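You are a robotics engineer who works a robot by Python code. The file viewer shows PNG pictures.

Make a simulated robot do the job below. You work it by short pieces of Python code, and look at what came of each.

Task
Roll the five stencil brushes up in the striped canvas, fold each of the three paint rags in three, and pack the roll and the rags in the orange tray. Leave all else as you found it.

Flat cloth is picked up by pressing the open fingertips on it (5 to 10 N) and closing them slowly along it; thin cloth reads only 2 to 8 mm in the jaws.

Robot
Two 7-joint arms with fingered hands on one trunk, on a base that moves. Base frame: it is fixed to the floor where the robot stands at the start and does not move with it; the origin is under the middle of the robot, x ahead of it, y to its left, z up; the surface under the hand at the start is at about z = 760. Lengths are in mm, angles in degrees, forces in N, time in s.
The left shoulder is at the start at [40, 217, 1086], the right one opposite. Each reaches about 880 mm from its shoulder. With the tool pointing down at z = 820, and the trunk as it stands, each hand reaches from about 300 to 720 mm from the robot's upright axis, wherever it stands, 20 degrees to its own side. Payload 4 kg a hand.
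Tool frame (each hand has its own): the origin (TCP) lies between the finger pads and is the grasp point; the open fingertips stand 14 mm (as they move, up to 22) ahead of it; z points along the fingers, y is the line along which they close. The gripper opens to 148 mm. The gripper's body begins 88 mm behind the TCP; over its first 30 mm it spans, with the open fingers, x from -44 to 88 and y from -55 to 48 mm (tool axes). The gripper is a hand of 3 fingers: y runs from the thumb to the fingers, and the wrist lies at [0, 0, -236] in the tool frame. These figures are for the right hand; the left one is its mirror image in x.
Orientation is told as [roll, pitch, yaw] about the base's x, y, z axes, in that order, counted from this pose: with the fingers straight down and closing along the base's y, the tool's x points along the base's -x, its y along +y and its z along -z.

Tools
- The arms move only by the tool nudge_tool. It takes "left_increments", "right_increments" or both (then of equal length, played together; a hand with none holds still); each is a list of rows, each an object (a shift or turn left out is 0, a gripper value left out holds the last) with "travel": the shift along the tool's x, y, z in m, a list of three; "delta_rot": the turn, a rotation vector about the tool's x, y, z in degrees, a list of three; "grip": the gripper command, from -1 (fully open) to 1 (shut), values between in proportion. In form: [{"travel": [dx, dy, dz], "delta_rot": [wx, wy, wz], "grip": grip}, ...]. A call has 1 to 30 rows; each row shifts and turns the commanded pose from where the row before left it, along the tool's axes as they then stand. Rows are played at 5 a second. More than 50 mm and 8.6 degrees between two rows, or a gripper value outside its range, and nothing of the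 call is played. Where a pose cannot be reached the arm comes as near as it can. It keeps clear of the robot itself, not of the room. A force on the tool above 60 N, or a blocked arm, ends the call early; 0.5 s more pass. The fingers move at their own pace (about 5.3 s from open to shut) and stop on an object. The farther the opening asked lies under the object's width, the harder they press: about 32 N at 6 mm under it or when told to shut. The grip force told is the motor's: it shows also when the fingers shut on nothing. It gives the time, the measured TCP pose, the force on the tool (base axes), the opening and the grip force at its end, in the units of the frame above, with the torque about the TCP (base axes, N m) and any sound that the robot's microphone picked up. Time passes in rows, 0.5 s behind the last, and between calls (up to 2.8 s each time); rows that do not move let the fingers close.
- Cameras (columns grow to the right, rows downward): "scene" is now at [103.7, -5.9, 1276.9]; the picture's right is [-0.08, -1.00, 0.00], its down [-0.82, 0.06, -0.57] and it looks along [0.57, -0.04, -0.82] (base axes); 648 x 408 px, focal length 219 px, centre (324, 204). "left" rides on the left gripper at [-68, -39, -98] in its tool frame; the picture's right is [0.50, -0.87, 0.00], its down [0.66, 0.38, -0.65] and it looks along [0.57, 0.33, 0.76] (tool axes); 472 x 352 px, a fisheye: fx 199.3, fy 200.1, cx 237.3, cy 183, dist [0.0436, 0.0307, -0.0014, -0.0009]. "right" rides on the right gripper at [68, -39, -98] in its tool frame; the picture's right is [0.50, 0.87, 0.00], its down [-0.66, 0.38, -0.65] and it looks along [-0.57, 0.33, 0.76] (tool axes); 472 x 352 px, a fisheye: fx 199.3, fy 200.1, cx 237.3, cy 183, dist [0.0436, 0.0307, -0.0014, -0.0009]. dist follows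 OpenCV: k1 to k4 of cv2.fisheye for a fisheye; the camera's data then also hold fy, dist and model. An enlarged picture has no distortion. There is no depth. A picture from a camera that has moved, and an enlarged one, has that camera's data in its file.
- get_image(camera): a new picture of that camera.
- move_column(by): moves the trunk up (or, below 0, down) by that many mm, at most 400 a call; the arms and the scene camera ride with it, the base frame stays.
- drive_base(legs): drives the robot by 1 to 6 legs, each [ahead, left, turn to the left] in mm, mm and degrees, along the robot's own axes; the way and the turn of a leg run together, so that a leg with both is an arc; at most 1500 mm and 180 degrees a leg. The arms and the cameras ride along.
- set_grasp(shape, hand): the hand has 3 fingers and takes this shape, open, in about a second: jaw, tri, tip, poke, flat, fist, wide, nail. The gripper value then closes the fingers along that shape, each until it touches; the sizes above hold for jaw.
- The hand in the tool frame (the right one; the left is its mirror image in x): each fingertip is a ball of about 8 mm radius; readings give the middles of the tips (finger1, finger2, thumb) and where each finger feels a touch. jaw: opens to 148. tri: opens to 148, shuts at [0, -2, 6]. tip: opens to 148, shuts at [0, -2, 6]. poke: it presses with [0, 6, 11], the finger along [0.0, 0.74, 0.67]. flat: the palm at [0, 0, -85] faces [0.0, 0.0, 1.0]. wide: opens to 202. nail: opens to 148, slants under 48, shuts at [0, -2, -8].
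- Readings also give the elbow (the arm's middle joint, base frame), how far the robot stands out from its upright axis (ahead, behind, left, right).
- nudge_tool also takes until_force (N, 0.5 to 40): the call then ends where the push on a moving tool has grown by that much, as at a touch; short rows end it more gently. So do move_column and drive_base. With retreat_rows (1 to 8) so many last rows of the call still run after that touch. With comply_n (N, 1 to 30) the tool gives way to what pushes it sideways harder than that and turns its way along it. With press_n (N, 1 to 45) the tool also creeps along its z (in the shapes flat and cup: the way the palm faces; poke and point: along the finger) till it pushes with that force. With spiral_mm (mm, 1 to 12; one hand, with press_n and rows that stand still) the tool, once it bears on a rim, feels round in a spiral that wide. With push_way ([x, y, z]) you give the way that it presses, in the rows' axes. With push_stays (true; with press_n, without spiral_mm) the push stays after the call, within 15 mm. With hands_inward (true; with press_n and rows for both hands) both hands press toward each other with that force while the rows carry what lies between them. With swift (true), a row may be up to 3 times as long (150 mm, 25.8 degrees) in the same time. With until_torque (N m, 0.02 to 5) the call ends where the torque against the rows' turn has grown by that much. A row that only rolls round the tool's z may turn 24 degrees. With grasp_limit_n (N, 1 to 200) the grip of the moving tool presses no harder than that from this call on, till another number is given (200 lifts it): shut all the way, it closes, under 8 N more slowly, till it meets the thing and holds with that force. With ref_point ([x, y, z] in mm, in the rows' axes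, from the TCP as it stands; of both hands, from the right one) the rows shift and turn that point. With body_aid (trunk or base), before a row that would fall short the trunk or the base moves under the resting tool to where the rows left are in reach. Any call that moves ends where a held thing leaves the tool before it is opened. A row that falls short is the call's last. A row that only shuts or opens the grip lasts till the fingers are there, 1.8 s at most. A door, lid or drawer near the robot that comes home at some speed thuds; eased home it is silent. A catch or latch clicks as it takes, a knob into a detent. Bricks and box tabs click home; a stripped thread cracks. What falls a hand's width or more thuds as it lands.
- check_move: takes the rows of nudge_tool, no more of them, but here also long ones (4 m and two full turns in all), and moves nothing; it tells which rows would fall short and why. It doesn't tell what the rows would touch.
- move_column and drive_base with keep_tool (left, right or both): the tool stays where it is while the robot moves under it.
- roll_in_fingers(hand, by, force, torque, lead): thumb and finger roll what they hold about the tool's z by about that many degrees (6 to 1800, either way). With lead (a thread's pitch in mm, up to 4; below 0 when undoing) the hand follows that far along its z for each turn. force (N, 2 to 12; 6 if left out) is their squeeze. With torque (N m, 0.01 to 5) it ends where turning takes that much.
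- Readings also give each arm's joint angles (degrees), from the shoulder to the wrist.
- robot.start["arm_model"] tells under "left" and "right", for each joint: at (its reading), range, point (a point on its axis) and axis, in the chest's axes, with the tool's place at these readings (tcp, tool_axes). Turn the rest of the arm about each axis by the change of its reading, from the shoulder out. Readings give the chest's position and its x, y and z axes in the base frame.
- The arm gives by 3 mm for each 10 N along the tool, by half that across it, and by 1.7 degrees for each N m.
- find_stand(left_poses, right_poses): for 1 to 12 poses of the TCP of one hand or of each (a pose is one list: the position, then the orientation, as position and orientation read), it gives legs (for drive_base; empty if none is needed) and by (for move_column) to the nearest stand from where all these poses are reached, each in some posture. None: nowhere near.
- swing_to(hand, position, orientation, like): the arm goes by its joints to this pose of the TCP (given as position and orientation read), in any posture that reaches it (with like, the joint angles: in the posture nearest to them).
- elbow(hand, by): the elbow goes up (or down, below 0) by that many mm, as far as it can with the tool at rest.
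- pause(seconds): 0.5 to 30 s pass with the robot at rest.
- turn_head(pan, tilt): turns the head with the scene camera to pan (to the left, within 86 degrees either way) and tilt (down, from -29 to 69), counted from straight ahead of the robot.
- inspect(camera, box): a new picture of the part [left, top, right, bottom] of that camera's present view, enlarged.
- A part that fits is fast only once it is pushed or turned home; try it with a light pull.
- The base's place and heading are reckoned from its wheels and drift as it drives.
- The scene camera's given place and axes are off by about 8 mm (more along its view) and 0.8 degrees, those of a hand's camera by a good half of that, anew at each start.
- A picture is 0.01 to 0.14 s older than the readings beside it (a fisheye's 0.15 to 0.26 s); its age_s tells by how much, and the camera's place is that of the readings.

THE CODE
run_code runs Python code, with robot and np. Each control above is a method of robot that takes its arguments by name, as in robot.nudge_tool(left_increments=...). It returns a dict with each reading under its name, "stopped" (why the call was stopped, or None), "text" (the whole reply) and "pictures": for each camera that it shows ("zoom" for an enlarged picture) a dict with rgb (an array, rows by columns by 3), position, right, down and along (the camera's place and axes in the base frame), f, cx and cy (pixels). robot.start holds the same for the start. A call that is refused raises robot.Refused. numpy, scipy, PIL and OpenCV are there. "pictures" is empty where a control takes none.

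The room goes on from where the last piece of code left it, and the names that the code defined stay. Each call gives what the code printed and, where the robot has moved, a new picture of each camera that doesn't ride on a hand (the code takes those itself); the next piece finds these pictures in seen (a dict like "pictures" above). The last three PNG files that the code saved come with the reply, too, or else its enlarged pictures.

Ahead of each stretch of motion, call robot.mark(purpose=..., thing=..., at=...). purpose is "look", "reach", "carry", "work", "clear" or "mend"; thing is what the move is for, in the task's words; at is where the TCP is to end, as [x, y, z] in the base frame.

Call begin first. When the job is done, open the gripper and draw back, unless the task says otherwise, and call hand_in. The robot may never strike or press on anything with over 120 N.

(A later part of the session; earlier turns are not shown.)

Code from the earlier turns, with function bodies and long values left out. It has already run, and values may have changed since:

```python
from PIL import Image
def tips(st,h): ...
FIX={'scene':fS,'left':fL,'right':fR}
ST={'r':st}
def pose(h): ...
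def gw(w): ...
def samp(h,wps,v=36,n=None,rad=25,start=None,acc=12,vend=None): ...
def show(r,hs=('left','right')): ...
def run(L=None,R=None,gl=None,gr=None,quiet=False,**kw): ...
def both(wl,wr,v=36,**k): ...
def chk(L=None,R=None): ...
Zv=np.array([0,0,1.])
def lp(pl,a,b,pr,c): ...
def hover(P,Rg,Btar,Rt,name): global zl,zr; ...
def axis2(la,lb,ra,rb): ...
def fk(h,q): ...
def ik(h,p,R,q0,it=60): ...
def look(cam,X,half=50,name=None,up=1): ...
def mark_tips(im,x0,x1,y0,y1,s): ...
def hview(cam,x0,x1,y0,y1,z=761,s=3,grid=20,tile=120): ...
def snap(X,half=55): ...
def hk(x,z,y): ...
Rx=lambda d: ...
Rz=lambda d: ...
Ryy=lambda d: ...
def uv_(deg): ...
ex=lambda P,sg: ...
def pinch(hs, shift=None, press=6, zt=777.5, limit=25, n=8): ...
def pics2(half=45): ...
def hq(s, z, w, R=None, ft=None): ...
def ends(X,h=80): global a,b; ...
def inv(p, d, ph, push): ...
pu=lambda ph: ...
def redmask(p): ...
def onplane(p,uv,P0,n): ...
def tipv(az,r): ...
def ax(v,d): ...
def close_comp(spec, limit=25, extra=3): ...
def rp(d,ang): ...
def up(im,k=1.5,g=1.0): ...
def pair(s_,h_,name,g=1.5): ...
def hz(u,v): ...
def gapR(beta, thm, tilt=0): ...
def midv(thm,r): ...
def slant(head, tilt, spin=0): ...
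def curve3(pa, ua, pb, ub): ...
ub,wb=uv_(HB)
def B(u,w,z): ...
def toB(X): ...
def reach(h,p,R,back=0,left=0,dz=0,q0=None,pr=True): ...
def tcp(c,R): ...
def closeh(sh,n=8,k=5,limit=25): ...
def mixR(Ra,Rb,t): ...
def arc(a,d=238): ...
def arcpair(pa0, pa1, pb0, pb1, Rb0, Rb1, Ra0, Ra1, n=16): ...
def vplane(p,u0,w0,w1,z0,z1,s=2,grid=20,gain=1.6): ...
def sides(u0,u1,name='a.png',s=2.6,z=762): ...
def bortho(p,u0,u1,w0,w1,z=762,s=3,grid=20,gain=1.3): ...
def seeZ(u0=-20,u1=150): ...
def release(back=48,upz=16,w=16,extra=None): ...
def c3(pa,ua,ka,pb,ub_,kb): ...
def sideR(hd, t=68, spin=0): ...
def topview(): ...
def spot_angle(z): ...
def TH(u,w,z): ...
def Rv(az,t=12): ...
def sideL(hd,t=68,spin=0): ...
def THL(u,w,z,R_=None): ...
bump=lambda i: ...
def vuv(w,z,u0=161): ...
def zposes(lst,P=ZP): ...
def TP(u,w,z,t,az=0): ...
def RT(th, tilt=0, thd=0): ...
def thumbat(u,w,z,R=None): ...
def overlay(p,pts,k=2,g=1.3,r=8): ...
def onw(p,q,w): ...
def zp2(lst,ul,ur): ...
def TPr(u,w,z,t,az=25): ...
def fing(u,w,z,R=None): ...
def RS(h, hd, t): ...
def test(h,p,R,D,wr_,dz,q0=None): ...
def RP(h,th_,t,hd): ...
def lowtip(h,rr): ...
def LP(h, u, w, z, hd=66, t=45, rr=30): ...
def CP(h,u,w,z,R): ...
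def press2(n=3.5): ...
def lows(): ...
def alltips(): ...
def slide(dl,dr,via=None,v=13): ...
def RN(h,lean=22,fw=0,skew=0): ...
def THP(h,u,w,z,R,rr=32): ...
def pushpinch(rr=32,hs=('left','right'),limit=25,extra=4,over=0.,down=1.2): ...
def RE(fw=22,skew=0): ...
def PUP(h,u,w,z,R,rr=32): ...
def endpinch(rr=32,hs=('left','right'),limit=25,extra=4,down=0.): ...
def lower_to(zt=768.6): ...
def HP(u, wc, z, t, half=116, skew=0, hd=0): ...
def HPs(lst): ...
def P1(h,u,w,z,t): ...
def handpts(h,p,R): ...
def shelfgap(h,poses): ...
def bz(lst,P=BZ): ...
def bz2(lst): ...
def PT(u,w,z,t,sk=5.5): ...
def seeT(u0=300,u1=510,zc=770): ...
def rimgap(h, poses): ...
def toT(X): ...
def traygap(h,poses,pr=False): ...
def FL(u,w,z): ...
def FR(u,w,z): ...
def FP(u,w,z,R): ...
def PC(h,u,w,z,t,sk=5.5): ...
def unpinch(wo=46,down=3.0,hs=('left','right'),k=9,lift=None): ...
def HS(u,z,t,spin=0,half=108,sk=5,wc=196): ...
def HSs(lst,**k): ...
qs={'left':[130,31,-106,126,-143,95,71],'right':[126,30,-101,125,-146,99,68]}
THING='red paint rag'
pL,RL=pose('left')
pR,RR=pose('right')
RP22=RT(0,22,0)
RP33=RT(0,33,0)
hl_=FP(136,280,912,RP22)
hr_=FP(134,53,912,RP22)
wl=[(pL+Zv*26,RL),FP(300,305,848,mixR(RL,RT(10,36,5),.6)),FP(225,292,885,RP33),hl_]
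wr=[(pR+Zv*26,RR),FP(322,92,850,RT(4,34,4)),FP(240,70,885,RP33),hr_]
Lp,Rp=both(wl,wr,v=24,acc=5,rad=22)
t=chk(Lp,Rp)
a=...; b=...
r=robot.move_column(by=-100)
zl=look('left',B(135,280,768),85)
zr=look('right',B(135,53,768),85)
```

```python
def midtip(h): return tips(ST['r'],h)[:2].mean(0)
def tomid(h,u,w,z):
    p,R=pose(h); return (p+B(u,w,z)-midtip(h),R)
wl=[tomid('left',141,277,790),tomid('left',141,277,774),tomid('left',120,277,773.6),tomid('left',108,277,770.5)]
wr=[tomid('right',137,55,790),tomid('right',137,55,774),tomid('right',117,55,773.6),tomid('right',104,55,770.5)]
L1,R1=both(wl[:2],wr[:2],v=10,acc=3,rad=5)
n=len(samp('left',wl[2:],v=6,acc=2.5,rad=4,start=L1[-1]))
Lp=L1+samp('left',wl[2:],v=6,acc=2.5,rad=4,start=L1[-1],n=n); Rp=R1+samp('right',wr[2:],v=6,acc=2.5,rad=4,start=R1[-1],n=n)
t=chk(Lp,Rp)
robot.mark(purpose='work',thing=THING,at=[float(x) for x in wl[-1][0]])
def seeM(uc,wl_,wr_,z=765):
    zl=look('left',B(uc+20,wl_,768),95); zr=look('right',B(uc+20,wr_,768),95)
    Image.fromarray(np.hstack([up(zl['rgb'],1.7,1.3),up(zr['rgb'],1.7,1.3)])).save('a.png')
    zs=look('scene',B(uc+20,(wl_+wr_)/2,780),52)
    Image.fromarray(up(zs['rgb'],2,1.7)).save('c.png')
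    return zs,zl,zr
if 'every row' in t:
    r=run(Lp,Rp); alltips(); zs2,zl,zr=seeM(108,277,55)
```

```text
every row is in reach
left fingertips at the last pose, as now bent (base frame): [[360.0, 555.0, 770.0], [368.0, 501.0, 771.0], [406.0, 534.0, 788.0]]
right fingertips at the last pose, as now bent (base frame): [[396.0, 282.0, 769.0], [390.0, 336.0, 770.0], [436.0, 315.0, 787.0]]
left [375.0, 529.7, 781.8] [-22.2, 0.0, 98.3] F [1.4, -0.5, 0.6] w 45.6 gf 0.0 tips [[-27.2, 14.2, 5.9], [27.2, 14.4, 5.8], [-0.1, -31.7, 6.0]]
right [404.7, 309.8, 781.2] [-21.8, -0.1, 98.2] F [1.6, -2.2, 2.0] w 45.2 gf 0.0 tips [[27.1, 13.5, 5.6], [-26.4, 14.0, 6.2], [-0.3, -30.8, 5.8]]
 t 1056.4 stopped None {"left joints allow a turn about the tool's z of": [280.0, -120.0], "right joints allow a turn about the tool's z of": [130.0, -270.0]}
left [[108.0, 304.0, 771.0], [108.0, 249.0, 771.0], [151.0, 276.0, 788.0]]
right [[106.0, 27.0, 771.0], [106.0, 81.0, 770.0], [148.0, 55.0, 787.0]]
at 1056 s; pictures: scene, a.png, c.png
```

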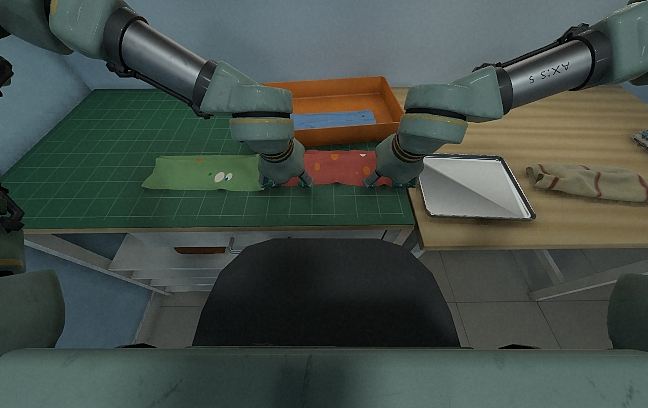

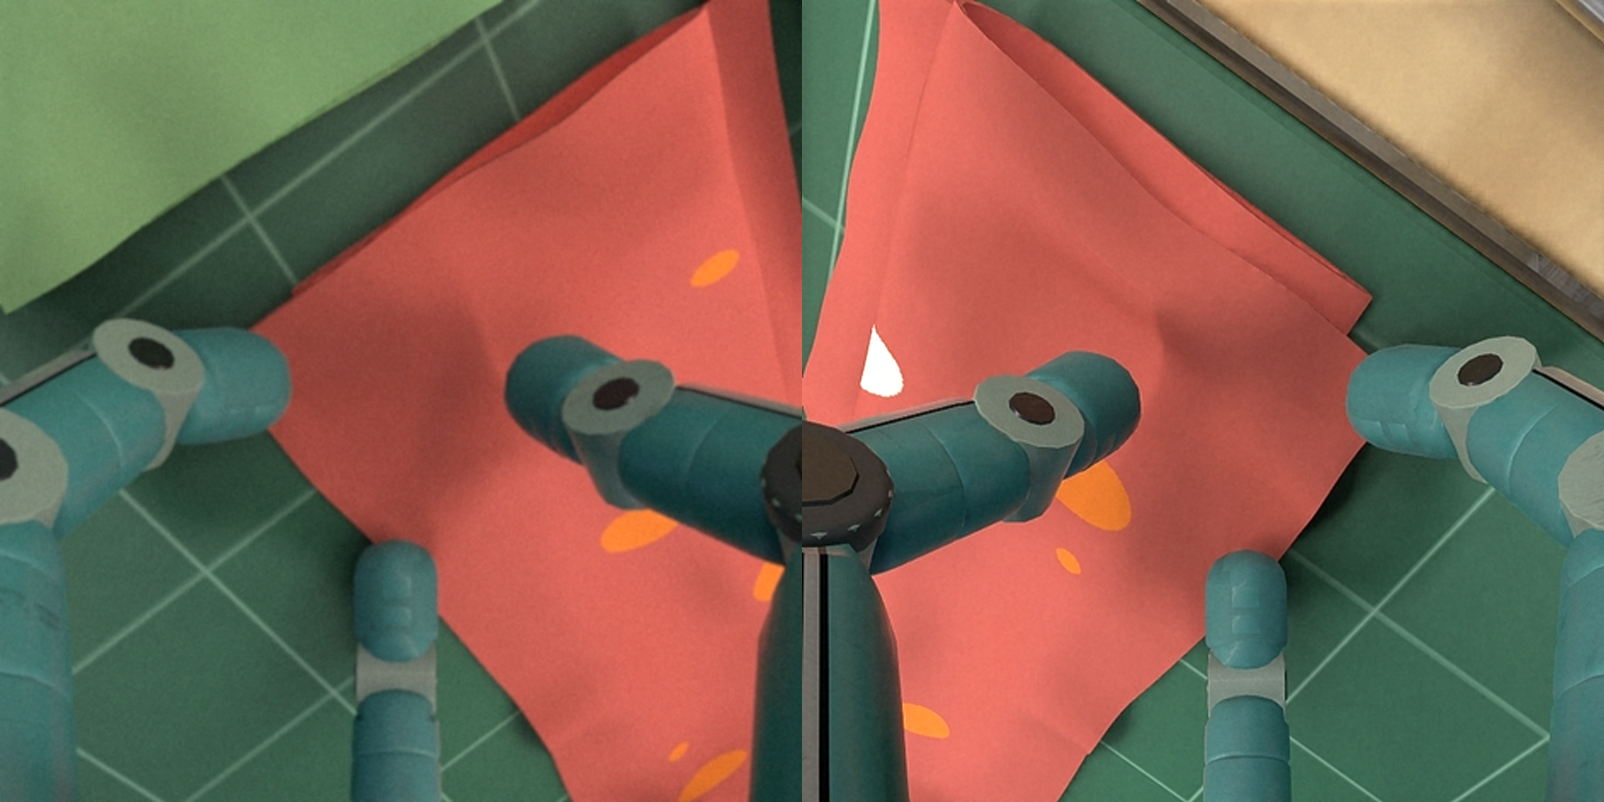

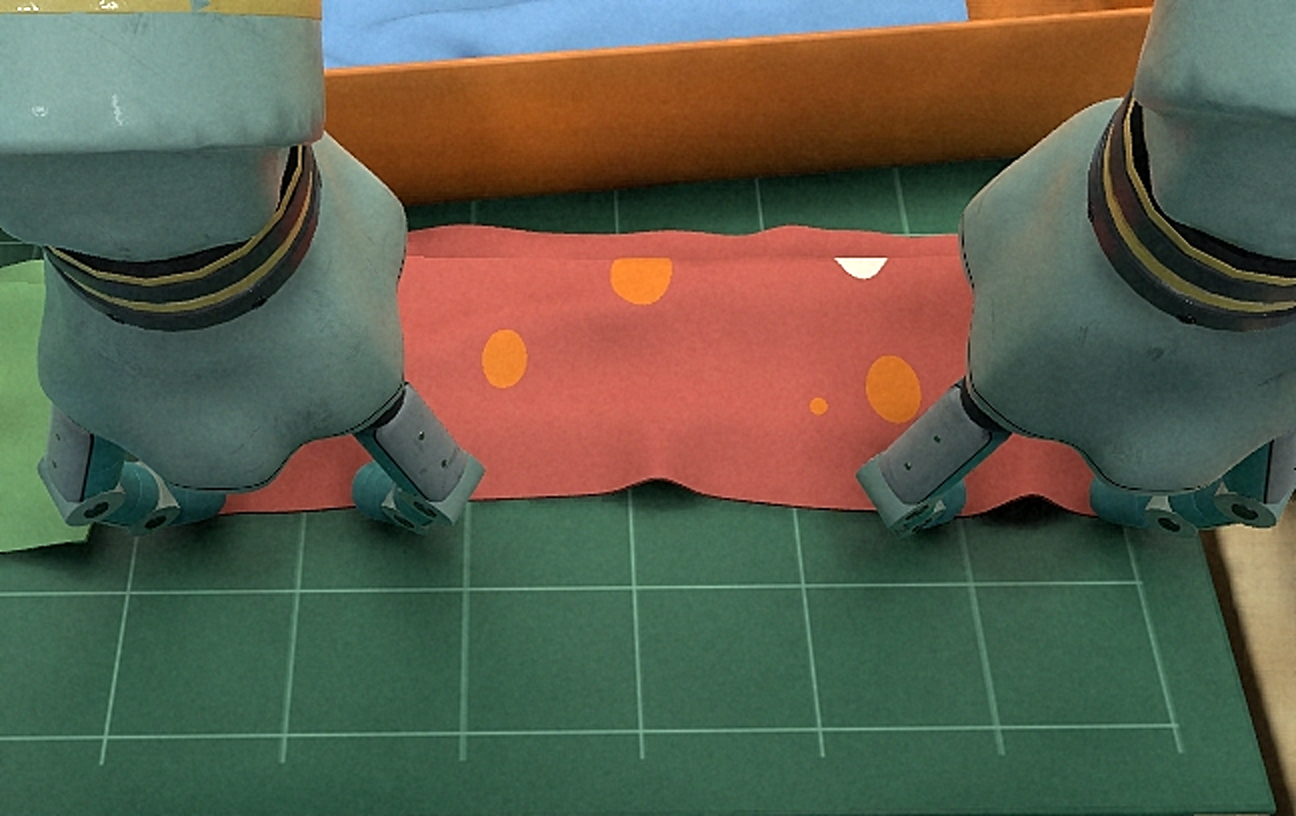

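```python
ml,mr=toB(midtip('left')),toB(midtip('right'))
def sq(h,m,lst): return [tomid(h,m[0]+du,m[1]+dw,z) for du,dw,z in lst]
drag=[(0,0,769.6),(-3,0,769.3),(-8,0,769.3),(-14,0,769.3),(-20,0,769.3),(-24.5,0,769.3),(-26,0,769.3)]
hop=[(-26,0,773),(-25,0,779),(-21,0,784)]
Lp=sq('left',ml,drag+hop); Rp=sq('right',mr,drag+hop)
robot.mark(purpose='work',thing=THING,at=[float(x) for x in Lp[-1][0]])
r=run(Lp,Rp); alltips(); zs2,zl,zr=seeM(85,277,55)
Image.fromarray(np.hstack([bortho(zl,50,190,220,340,z=763,s=6,grid=10,gain=1.4),bortho(zr,50,190,-10,110,z=763,s=6,grid=10,gain=1.4)])).save('b.png')
```

```text
left [354.3, 526.4, 794.6] [-22.2, 0.0, 98.2] F [-0.3, -0.9, -2.2] w 46.2 gf 0.0 tips [[-26.5, 16.6, 5.1], [27.5, 16.6, 5.7], [-0.1, -31.7, 6.0]]
right [383.8, 307.3, 794.4] [-21.7, -0.1, 98.2] F [-0.8, -1.3, 0.8] w 46.4 gf 0.0 tips [[27.0, 16.4, 6.0], [-26.8, 15.8, 6.3], [-0.3, -30.8, 5.8]]
 t 1059.0 stopped None {"left joints allow a turn about the tool's z of": [280.0, -120.0], "right joints allow a turn about the tool's z of": [130.0, -270.0]}
left [[85.0, 303.0, 784.0], [85.0, 249.0, 783.0], [130.0, 276.0, 801.0]]
right [[83.0, 28.0, 783.0], [84.0, 82.0, 783.0], [127.0, 55.0, 800.0]]
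at 1059 s; pictures: scene, a.png, c.png, b.png
```

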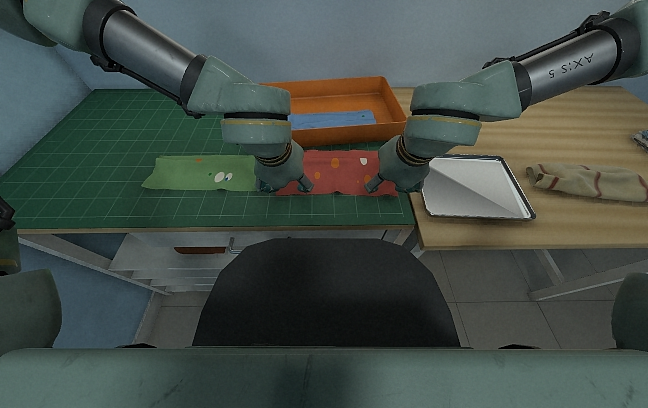

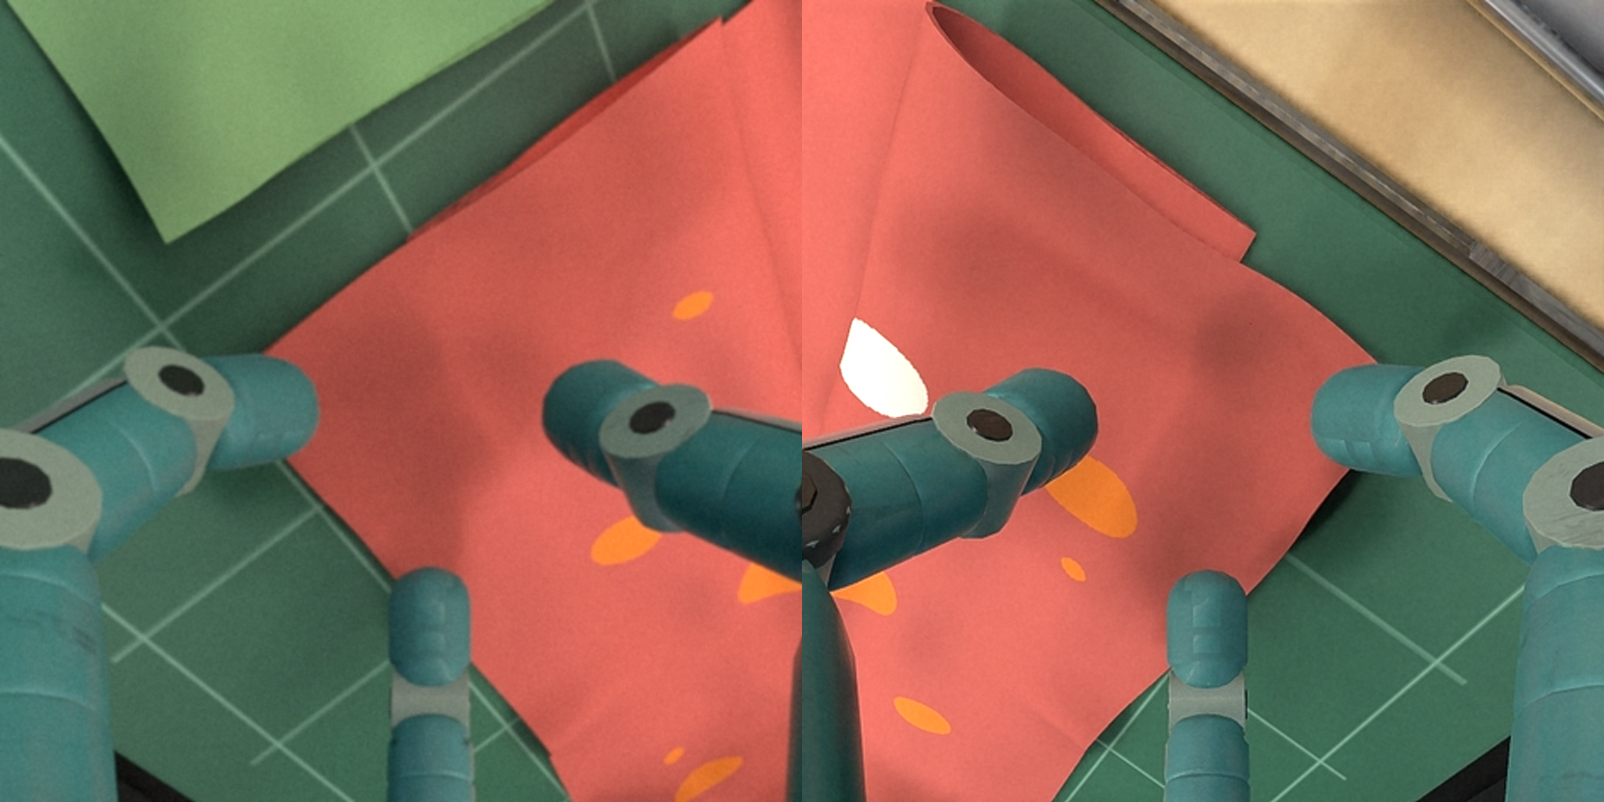

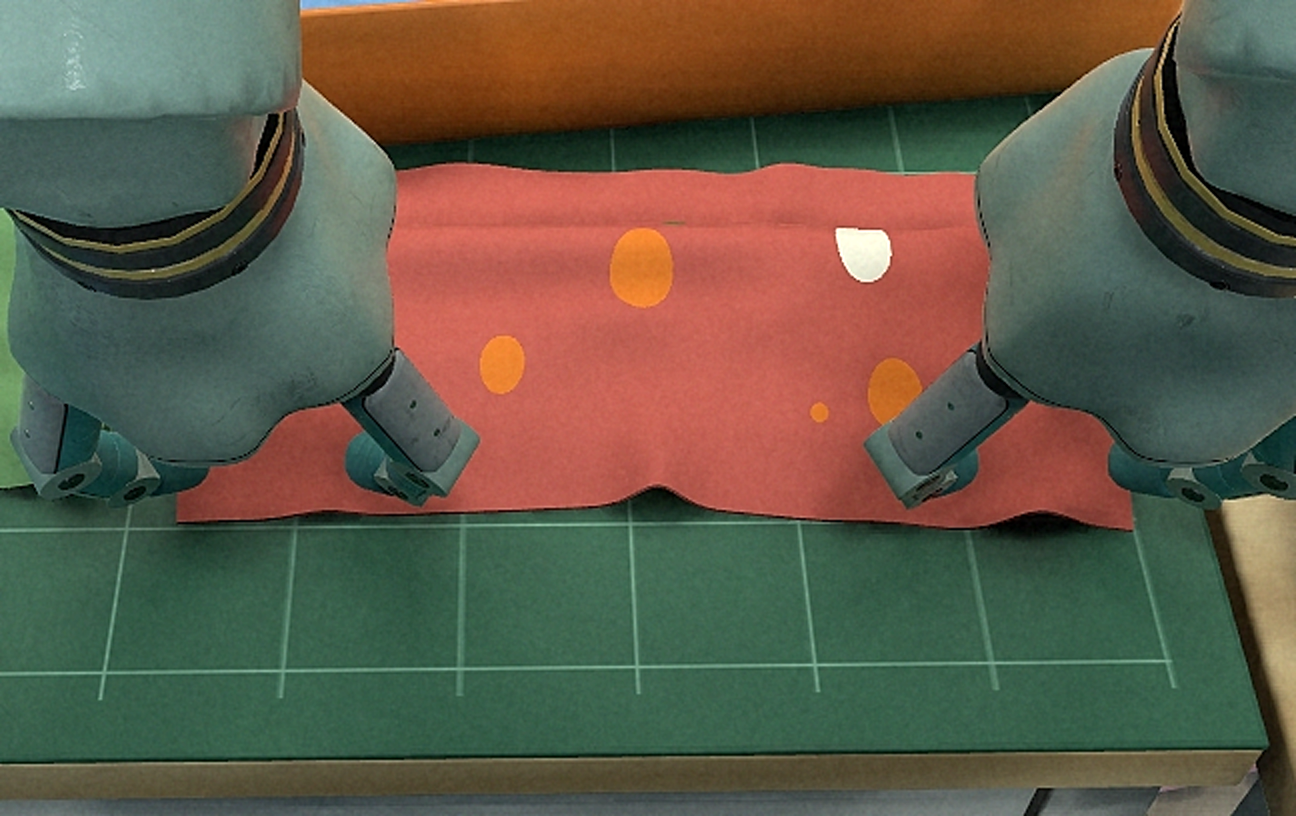

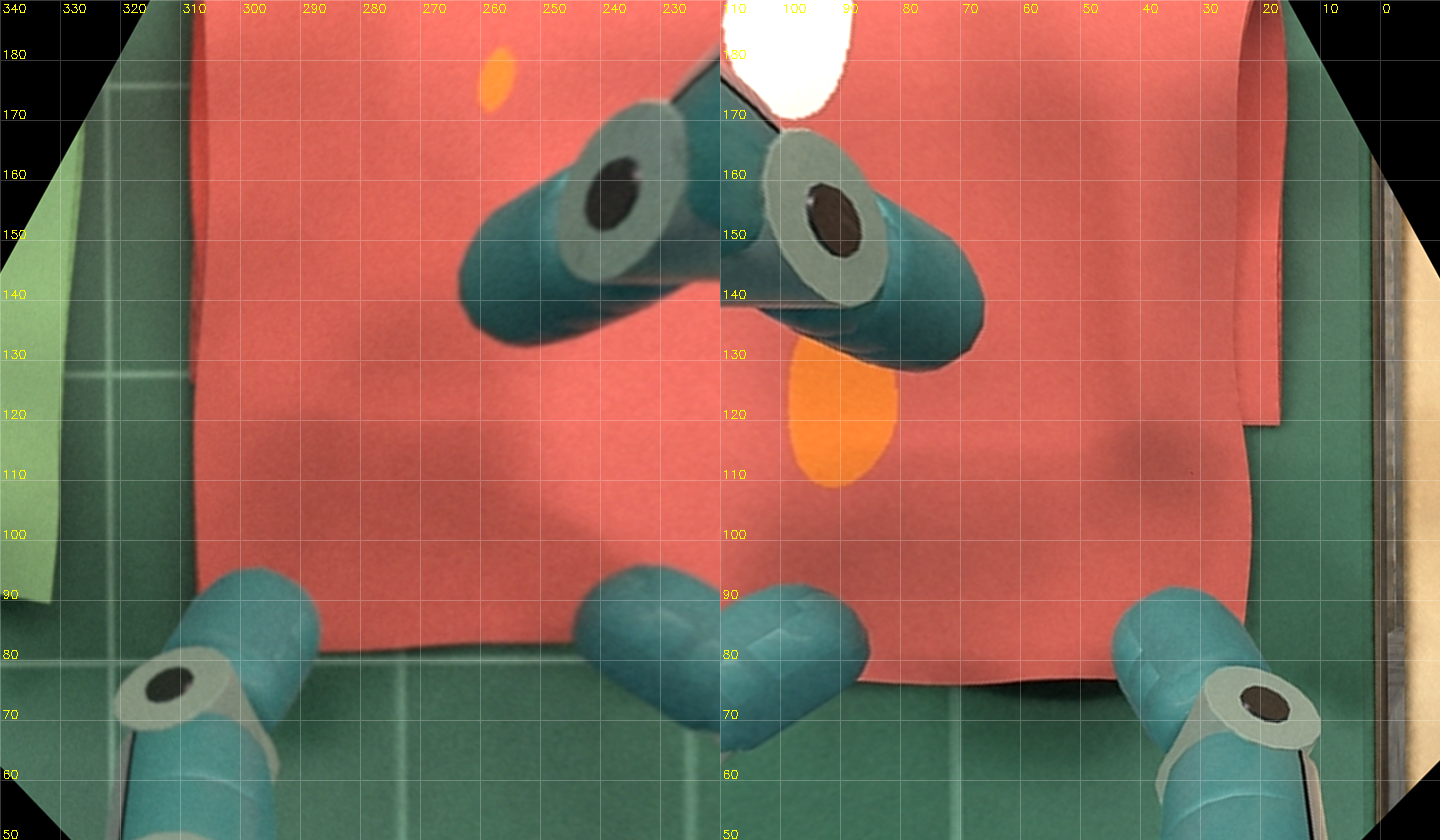

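```python
wl=[tomid('left',101,276,781),tomid('left',103,276,774),tomid('left',103,276,768.4)]
wr=[tomid('right',95,54,781),tomid('right',97,54,774),tomid('right',97,54,768.4)]
Lp,Rp=both(wl,wr,v=7,acc=2.5,rad=4)
robot.mark(purpose='work',thing=THING,at=[float(x) for x in wl[-1][0]])
r=run(Lp,Rp); alltips()
r=endpinch(rr=31.5,down=0.6,extra=4)
a=look('left',B(105,257,775),60); b=look('right',B(99,73,775),60)
Image.fromarray(np.hstack([up(a['rgb'],1.7,1.4),up(b['rgb'],1.7,1.4)])).save('a.png')
zs=look('scene',B(110,165,780),45); Image.fromarray(up(zs['rgb'],2,1.7)).save('c.png')
```

```text
left [371.4, 529.4, 781.9] [-22.2, 0.1, 98.1] F [-1.5, -1.7, 4.0] w 46.2 gf 0.2 tips [[-26.9, 15.1, 6.7], [26.8, 15.0, 5.9], [-0.1, -31.7, 6.0]]
right [397.2, 307.7, 780.8] [-21.7, -0.1, 98.3] F [0.2, -1.4, 3.2] w 46.6 gf 0.1 tips [[26.9, 15.3, 5.2], [-26.8, 15.8, 6.3], [-0.3, -30.8, 5.8]]
 t 1061.0 stopped None {'left_touch': [None, [24.0, 19.7, 14.9], None], "left joints allow a turn about the tool's z of": [280.0, -120.0], "right joints allow a turn about the tool's z of": [130.0, -270.0]}
left [[104.0, 303.0, 770.0], [104.0, 250.0, 771.0], [147.0, 276.0, 788.0]]
right [[97.0, 27.0, 770.0], [97.0, 80.0, 769.0], [140.0, 54.0, 787.0]]
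left [365.0, 509.2, 777.9] [-22.4, -0.1, 98.3] F [1.0, 1.6, 5.8] w 0.0 gf 24.9 tips [[-12.9, 4.1, 5.6], [2.0, 4.5, 5.6], [0.1, -5.2, 8.3]]
right [385.2, 326.1, 777.4] [-21.9, 0.0, 98.2] F [1.4, -3.2, 5.7] w 0.0 gf 24.4 tips [[8.9, 3.1, 4.3], [-6.6, 4.4, 7.6], [-0.1, -2.8, 7.2]]
 t 1063.9 stopped None {'left_mean force': [-0.16, 2.27, 6.95], 'right_mean force': [1.46, -3.54, 6.21], "left joints allow a turn about the tool's z of": [290.0, -120.0], "right joints allow a turn about the tool's z of": [130.0, -280.0]}
left [[105.0, 270.0, 771.0], [104.0, 255.0, 771.0], [114.0, 257.0, 772.0]]
right [[99.0, 64.0, 772.0], [99.0, 80.0, 769.0], [105.0, 73.0, 772.0]]
at 1068 s; pictures: scene, a.png, c.png
```

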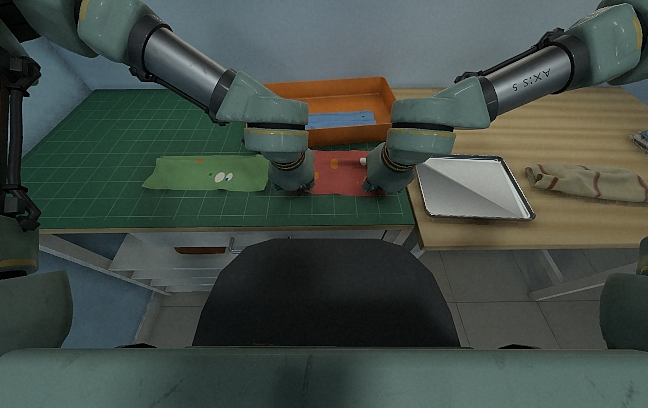

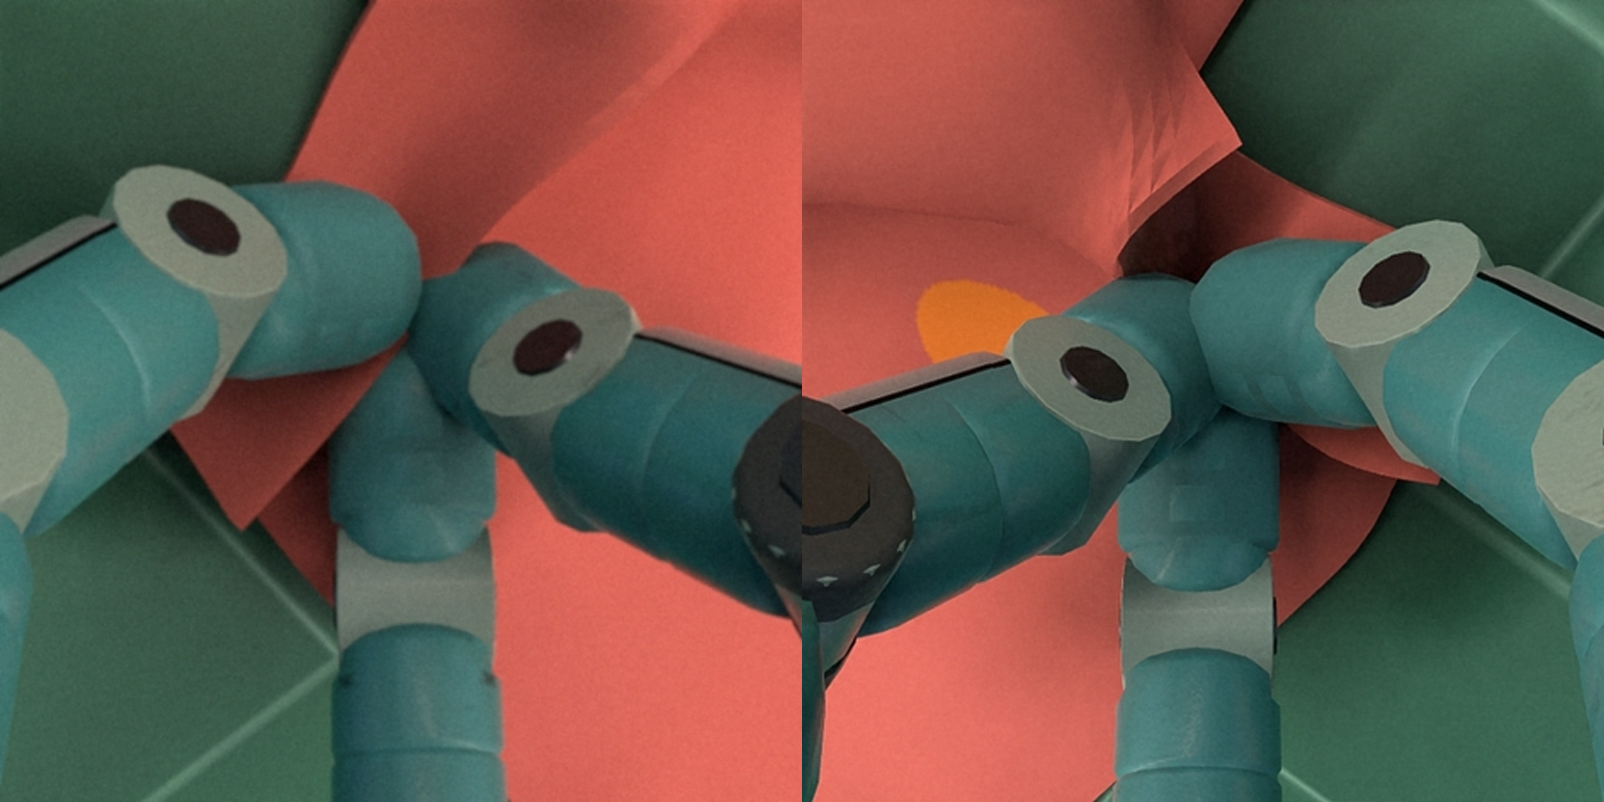

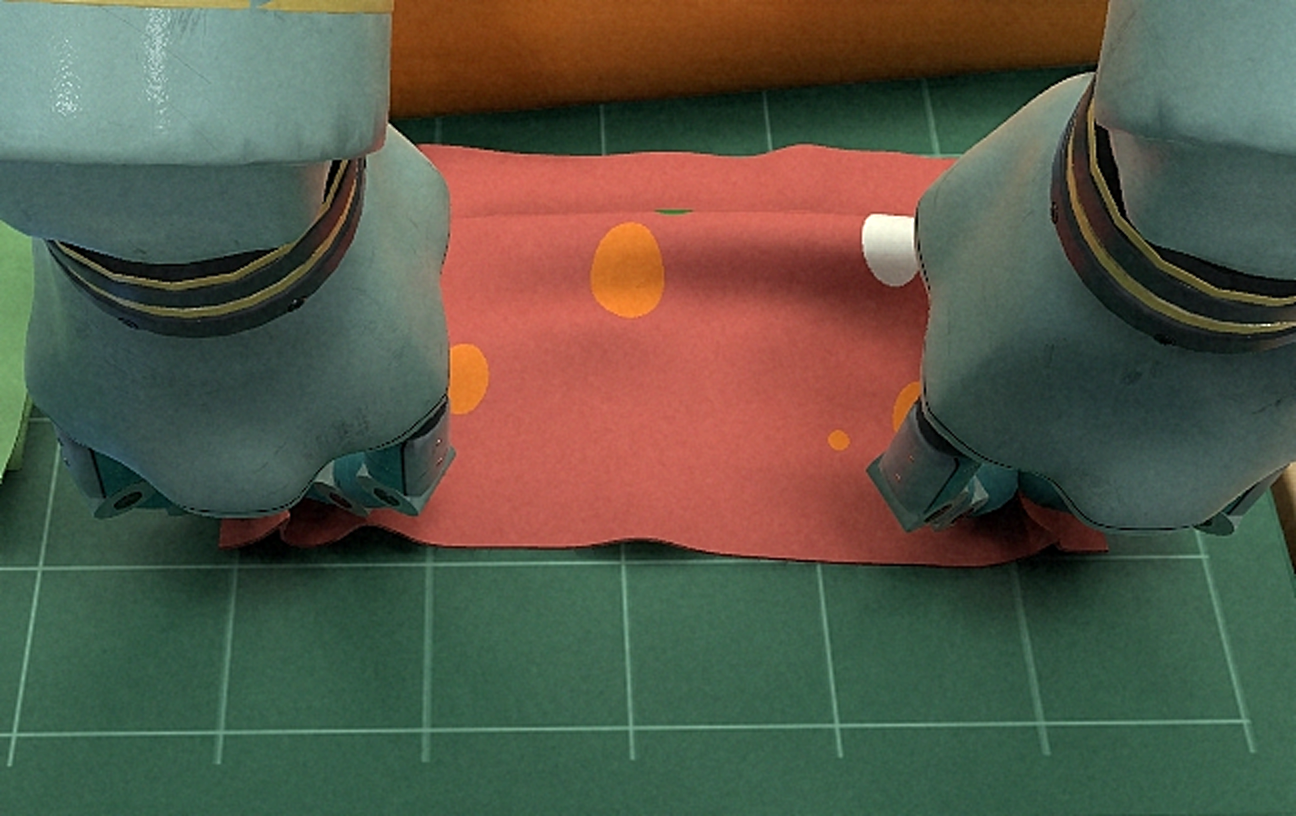

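```python
pL,RL=pose('left'); pR,RR=pose('right')
robot.mark(purpose='carry',thing=THING,at=[float(x) for x in pL+62*Zv+12*ub])
Lp,Rp=both([(pL+25*Zv,RL),(pL+62*Zv+14*ub+7*wb,RL)],[(pR+25*Zv,RR),(pR+62*Zv+16*ub-7*wb,RR)],v=9,acc=2.5,rad=10)
r=run(Lp,Rp); alltips()
a=look('left',B(120,265,825),80); b=look('right',B(115,66,825),80)
Image.fromarray(np.hstack([up(a['rgb'],1.7,1.4),up(b['rgb'],1.7,1.4)])).save('a.png')
zs=look('scene',B(120,165,815),45); Image.fromarray(up(zs['rgb'],2,1.7)).save('c.png')
```

```text
left [378.1, 517.6, 837.3] [-22.2, 0.0, 98.3] F [-1.1, -1.5, -1.9] w 0.0 gf 25.2 tips [[-12.9, 4.1, 5.6], [2.0, 4.5, 5.6], [-0.6, -4.1, 7.0]]
right [401.6, 321.8, 837.7] [-21.8, -0.1, 98.3] F [-0.6, -0.9, 1.2] w 0.0 gf 25.2 tips [[9.4, 4.5, 4.9], [-6.6, 4.4, 7.6], [-0.1, -2.8, 7.2]]
 t 1071.4 stopped None {"left joints allow a turn about the tool's z of": [260.0, -130.0], "right joints allow a turn about the tool's z of": [140.0, -260.0]}
left [[119.0, 277.0, 831.0], [119.0, 262.0, 830.0], [127.0, 264.0, 832.0]]
right [[113.0, 57.0, 831.0], [114.0, 73.0, 829.0], [121.0, 67.0, 832.0]]
at 1076 s; pictures: scene, a.png, c.png
```

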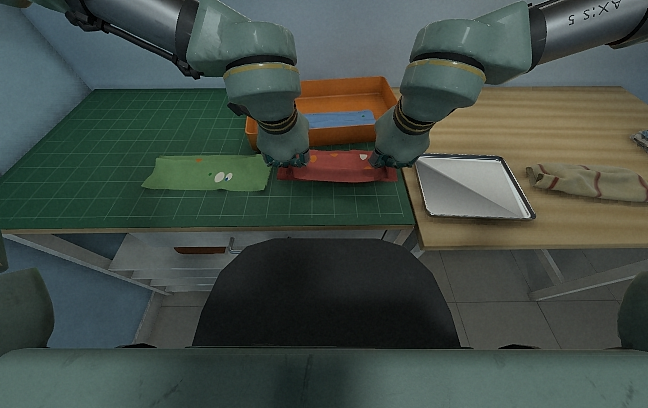

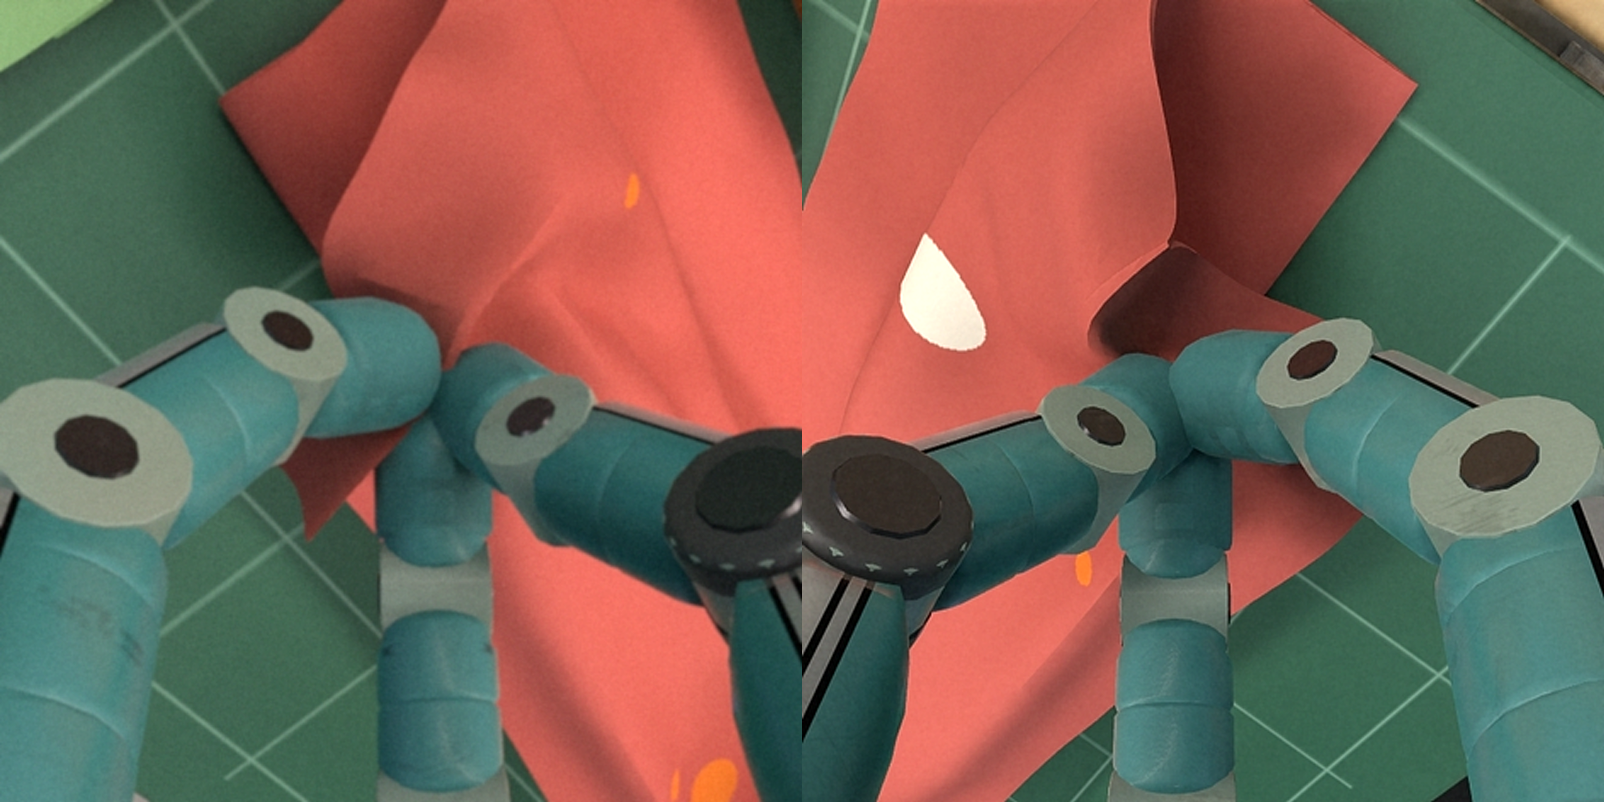

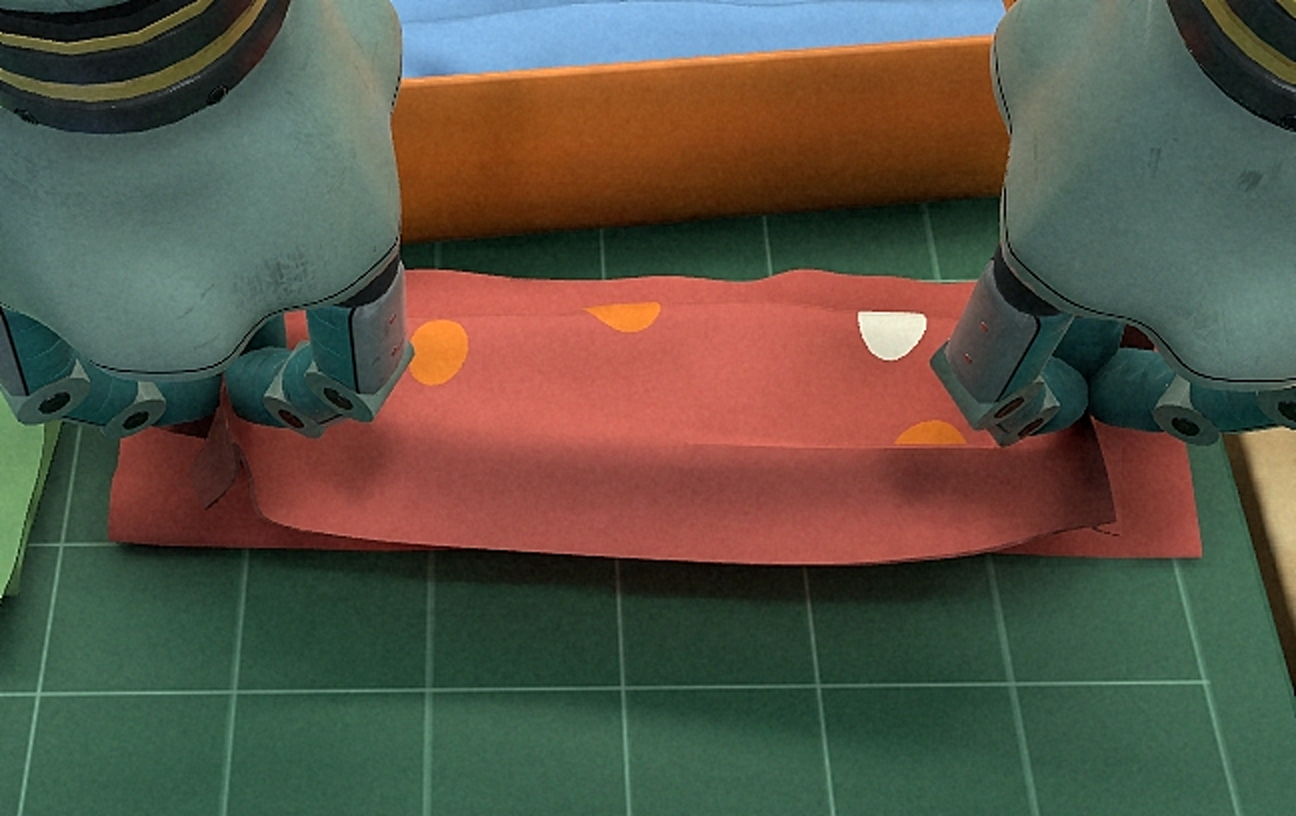

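```python
def HS2(u,z,t,spin=0,wc=196,sk=5,half=103.5): return HS(u,z,t,spin,half,sk,wc)
P=[HS2(150,930,30,0,168,1),HS2(175,1040,44,0,176,3),HS2(190,1112,56,6,199,5)]
wl=[p[0] for p in P]; wr=[p[1] for p in P]
Lp,Rp=both(wl,wr,v=20,acc=4,rad=30,vend=1.5)
print(len(Lp),shelfgap('left',Lp),shelfgap('right',Rp)); t=chk(Lp,Rp)
robot.mark(purpose='carry',thing=THING,at=[float(x) for x in wl[-1][0]])
if 'every row' in t:
    r=run(Lp,Rp); alltips()
    zs2=look('scene',B(200,200,930),75)
    Image.fromarray(up(zs2['rgb'],1.8,1.7)).save('c.png')
    zl=look('left',B(200,330,900),100); zr=look('right',B(215,60,900),100)
    Image.fromarray(np.hstack([up(zl['rgb'],1.7,1.3),up(zr['rgb'],1.7,1.3)])).save('a.png')
```

```text
20 107 89
every row is in reach
left fingertips at the last pose, as now bent (base frame): [[427.0, 577.0, 1107.0], [431.0, 562.0, 1108.0], [436.0, 566.0, 1114.0]]
right fingertips at the last pose, as now bent (base frame): [[479.0, 354.0, 1108.0], [478.0, 369.0, 1108.0], [483.0, 363.0, 1114.0]]
left [427.7, 564.1, 1114.6] [-55.5, 5.1, 106.8] F [-2.3, -1.7, -4.4] w 0.0 gf 25.5 tips [[-12.9, 4.1, 5.6], [2.0, 4.5, 5.6], [-0.6, -4.1, 7.0]]
right [475.1, 361.5, 1115.4] [-55.9, -4.9, 100.1] F [0.6, -3.2, 2.8] w 2.0 gf 2.7 tips [[9.0, 5.1, 4.2], [-5.2, 5.5, 5.4], [-0.6, -6.2, 5.9]]
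 t 1084.0 stopped None {"left joints allow a turn about the tool's z of": [250.0, -130.0], "right joints allow a turn about the tool's z of": [140.0, -250.0]}
left [[177.0, 315.0, 1107.0], [179.0, 300.0, 1108.0], [184.0, 304.0, 1114.0]]
right [[195.0, 87.0, 1108.0], [195.0, 101.0, 1108.0], [202.0, 96.0, 1117.0]]
at 1085 s; pictures: scene, c.png, a.png
```

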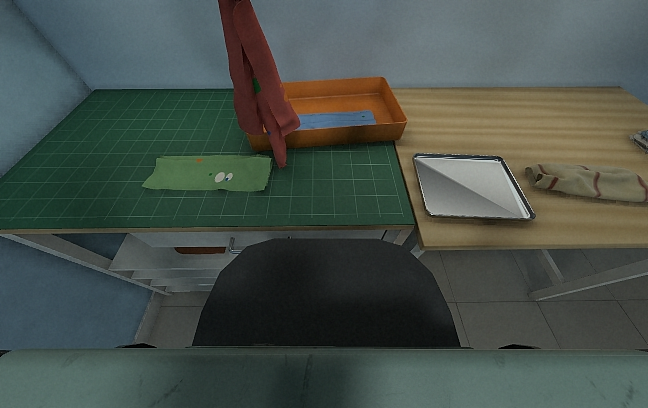

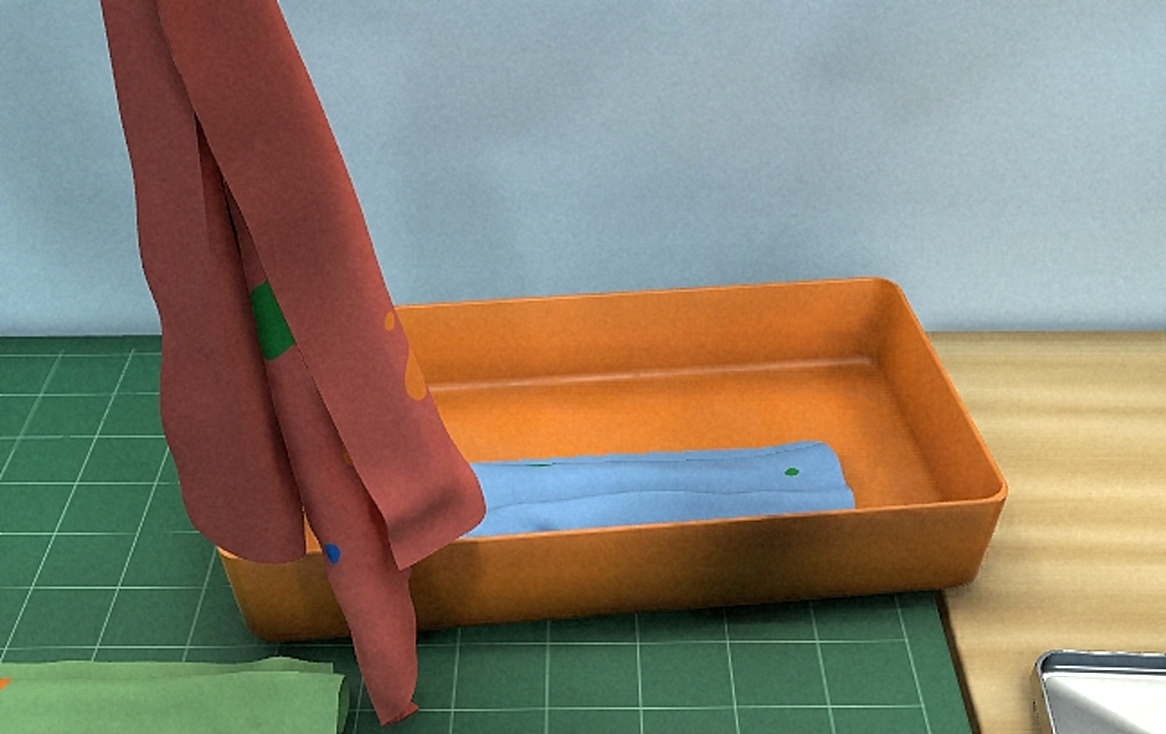

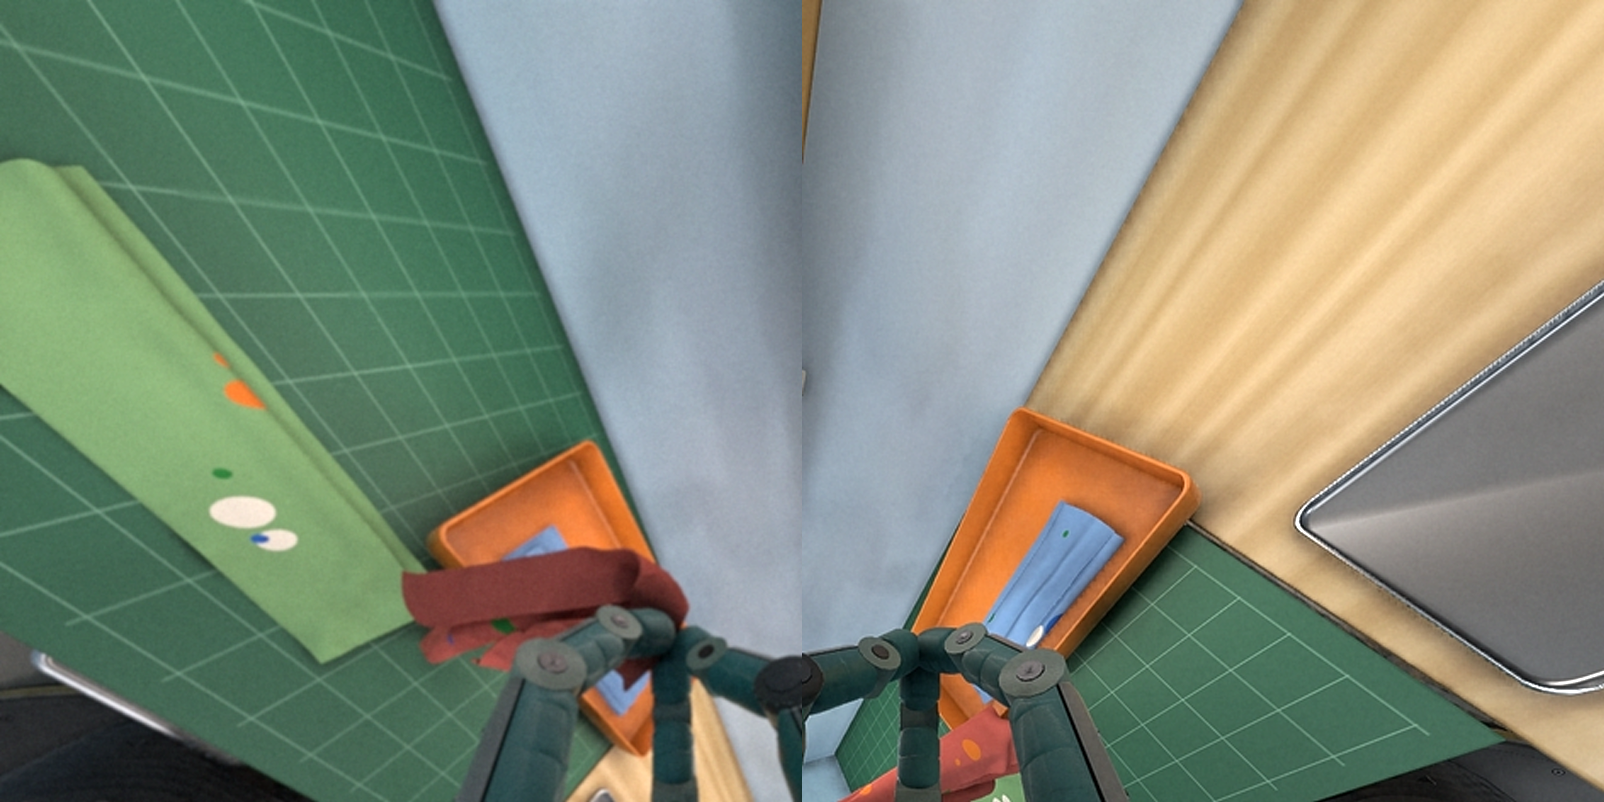

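```python
zs2=look('scene',B(175,290,900),48)
zl=look('left',B(175,290,880),42); zr=look('right',B(175,280,880),48)
Image.fromarray(up(zs2['rgb'],1.9,2.0)).save('c.png')
Image.fromarray(np.hstack([up(zl['rgb'],1.7,1.8),up(zr['rgb'],1.7,1.6)])).save('a.png')
print(toB(zl['position']),toB(zr['position']),toB(zs2['position']),zl['rgb'].shape,zr['rgb'].shape)
pl_=FIX['left'](robot.get_image(camera='left')['pictures']['left']); pr_=FIX['right'](robot.get_image(camera='right')['pictures']['right'])
Image.fromarray(np.hstack([up(pl_['rgb'],1.7,1.4),up(pr_['rgb'],1.7,1.4)])).save('b.png')
```

```text
[ 106.25462475  369.53790973 1194.41770377] [ 133.30674956   16.67805444 1196.77781228] [-221.07400596  196.43053115 1171.33915048] (472, 472, 3) (472, 472, 3)
at 1085 s; pictures: c.png, a.png, b.png
```

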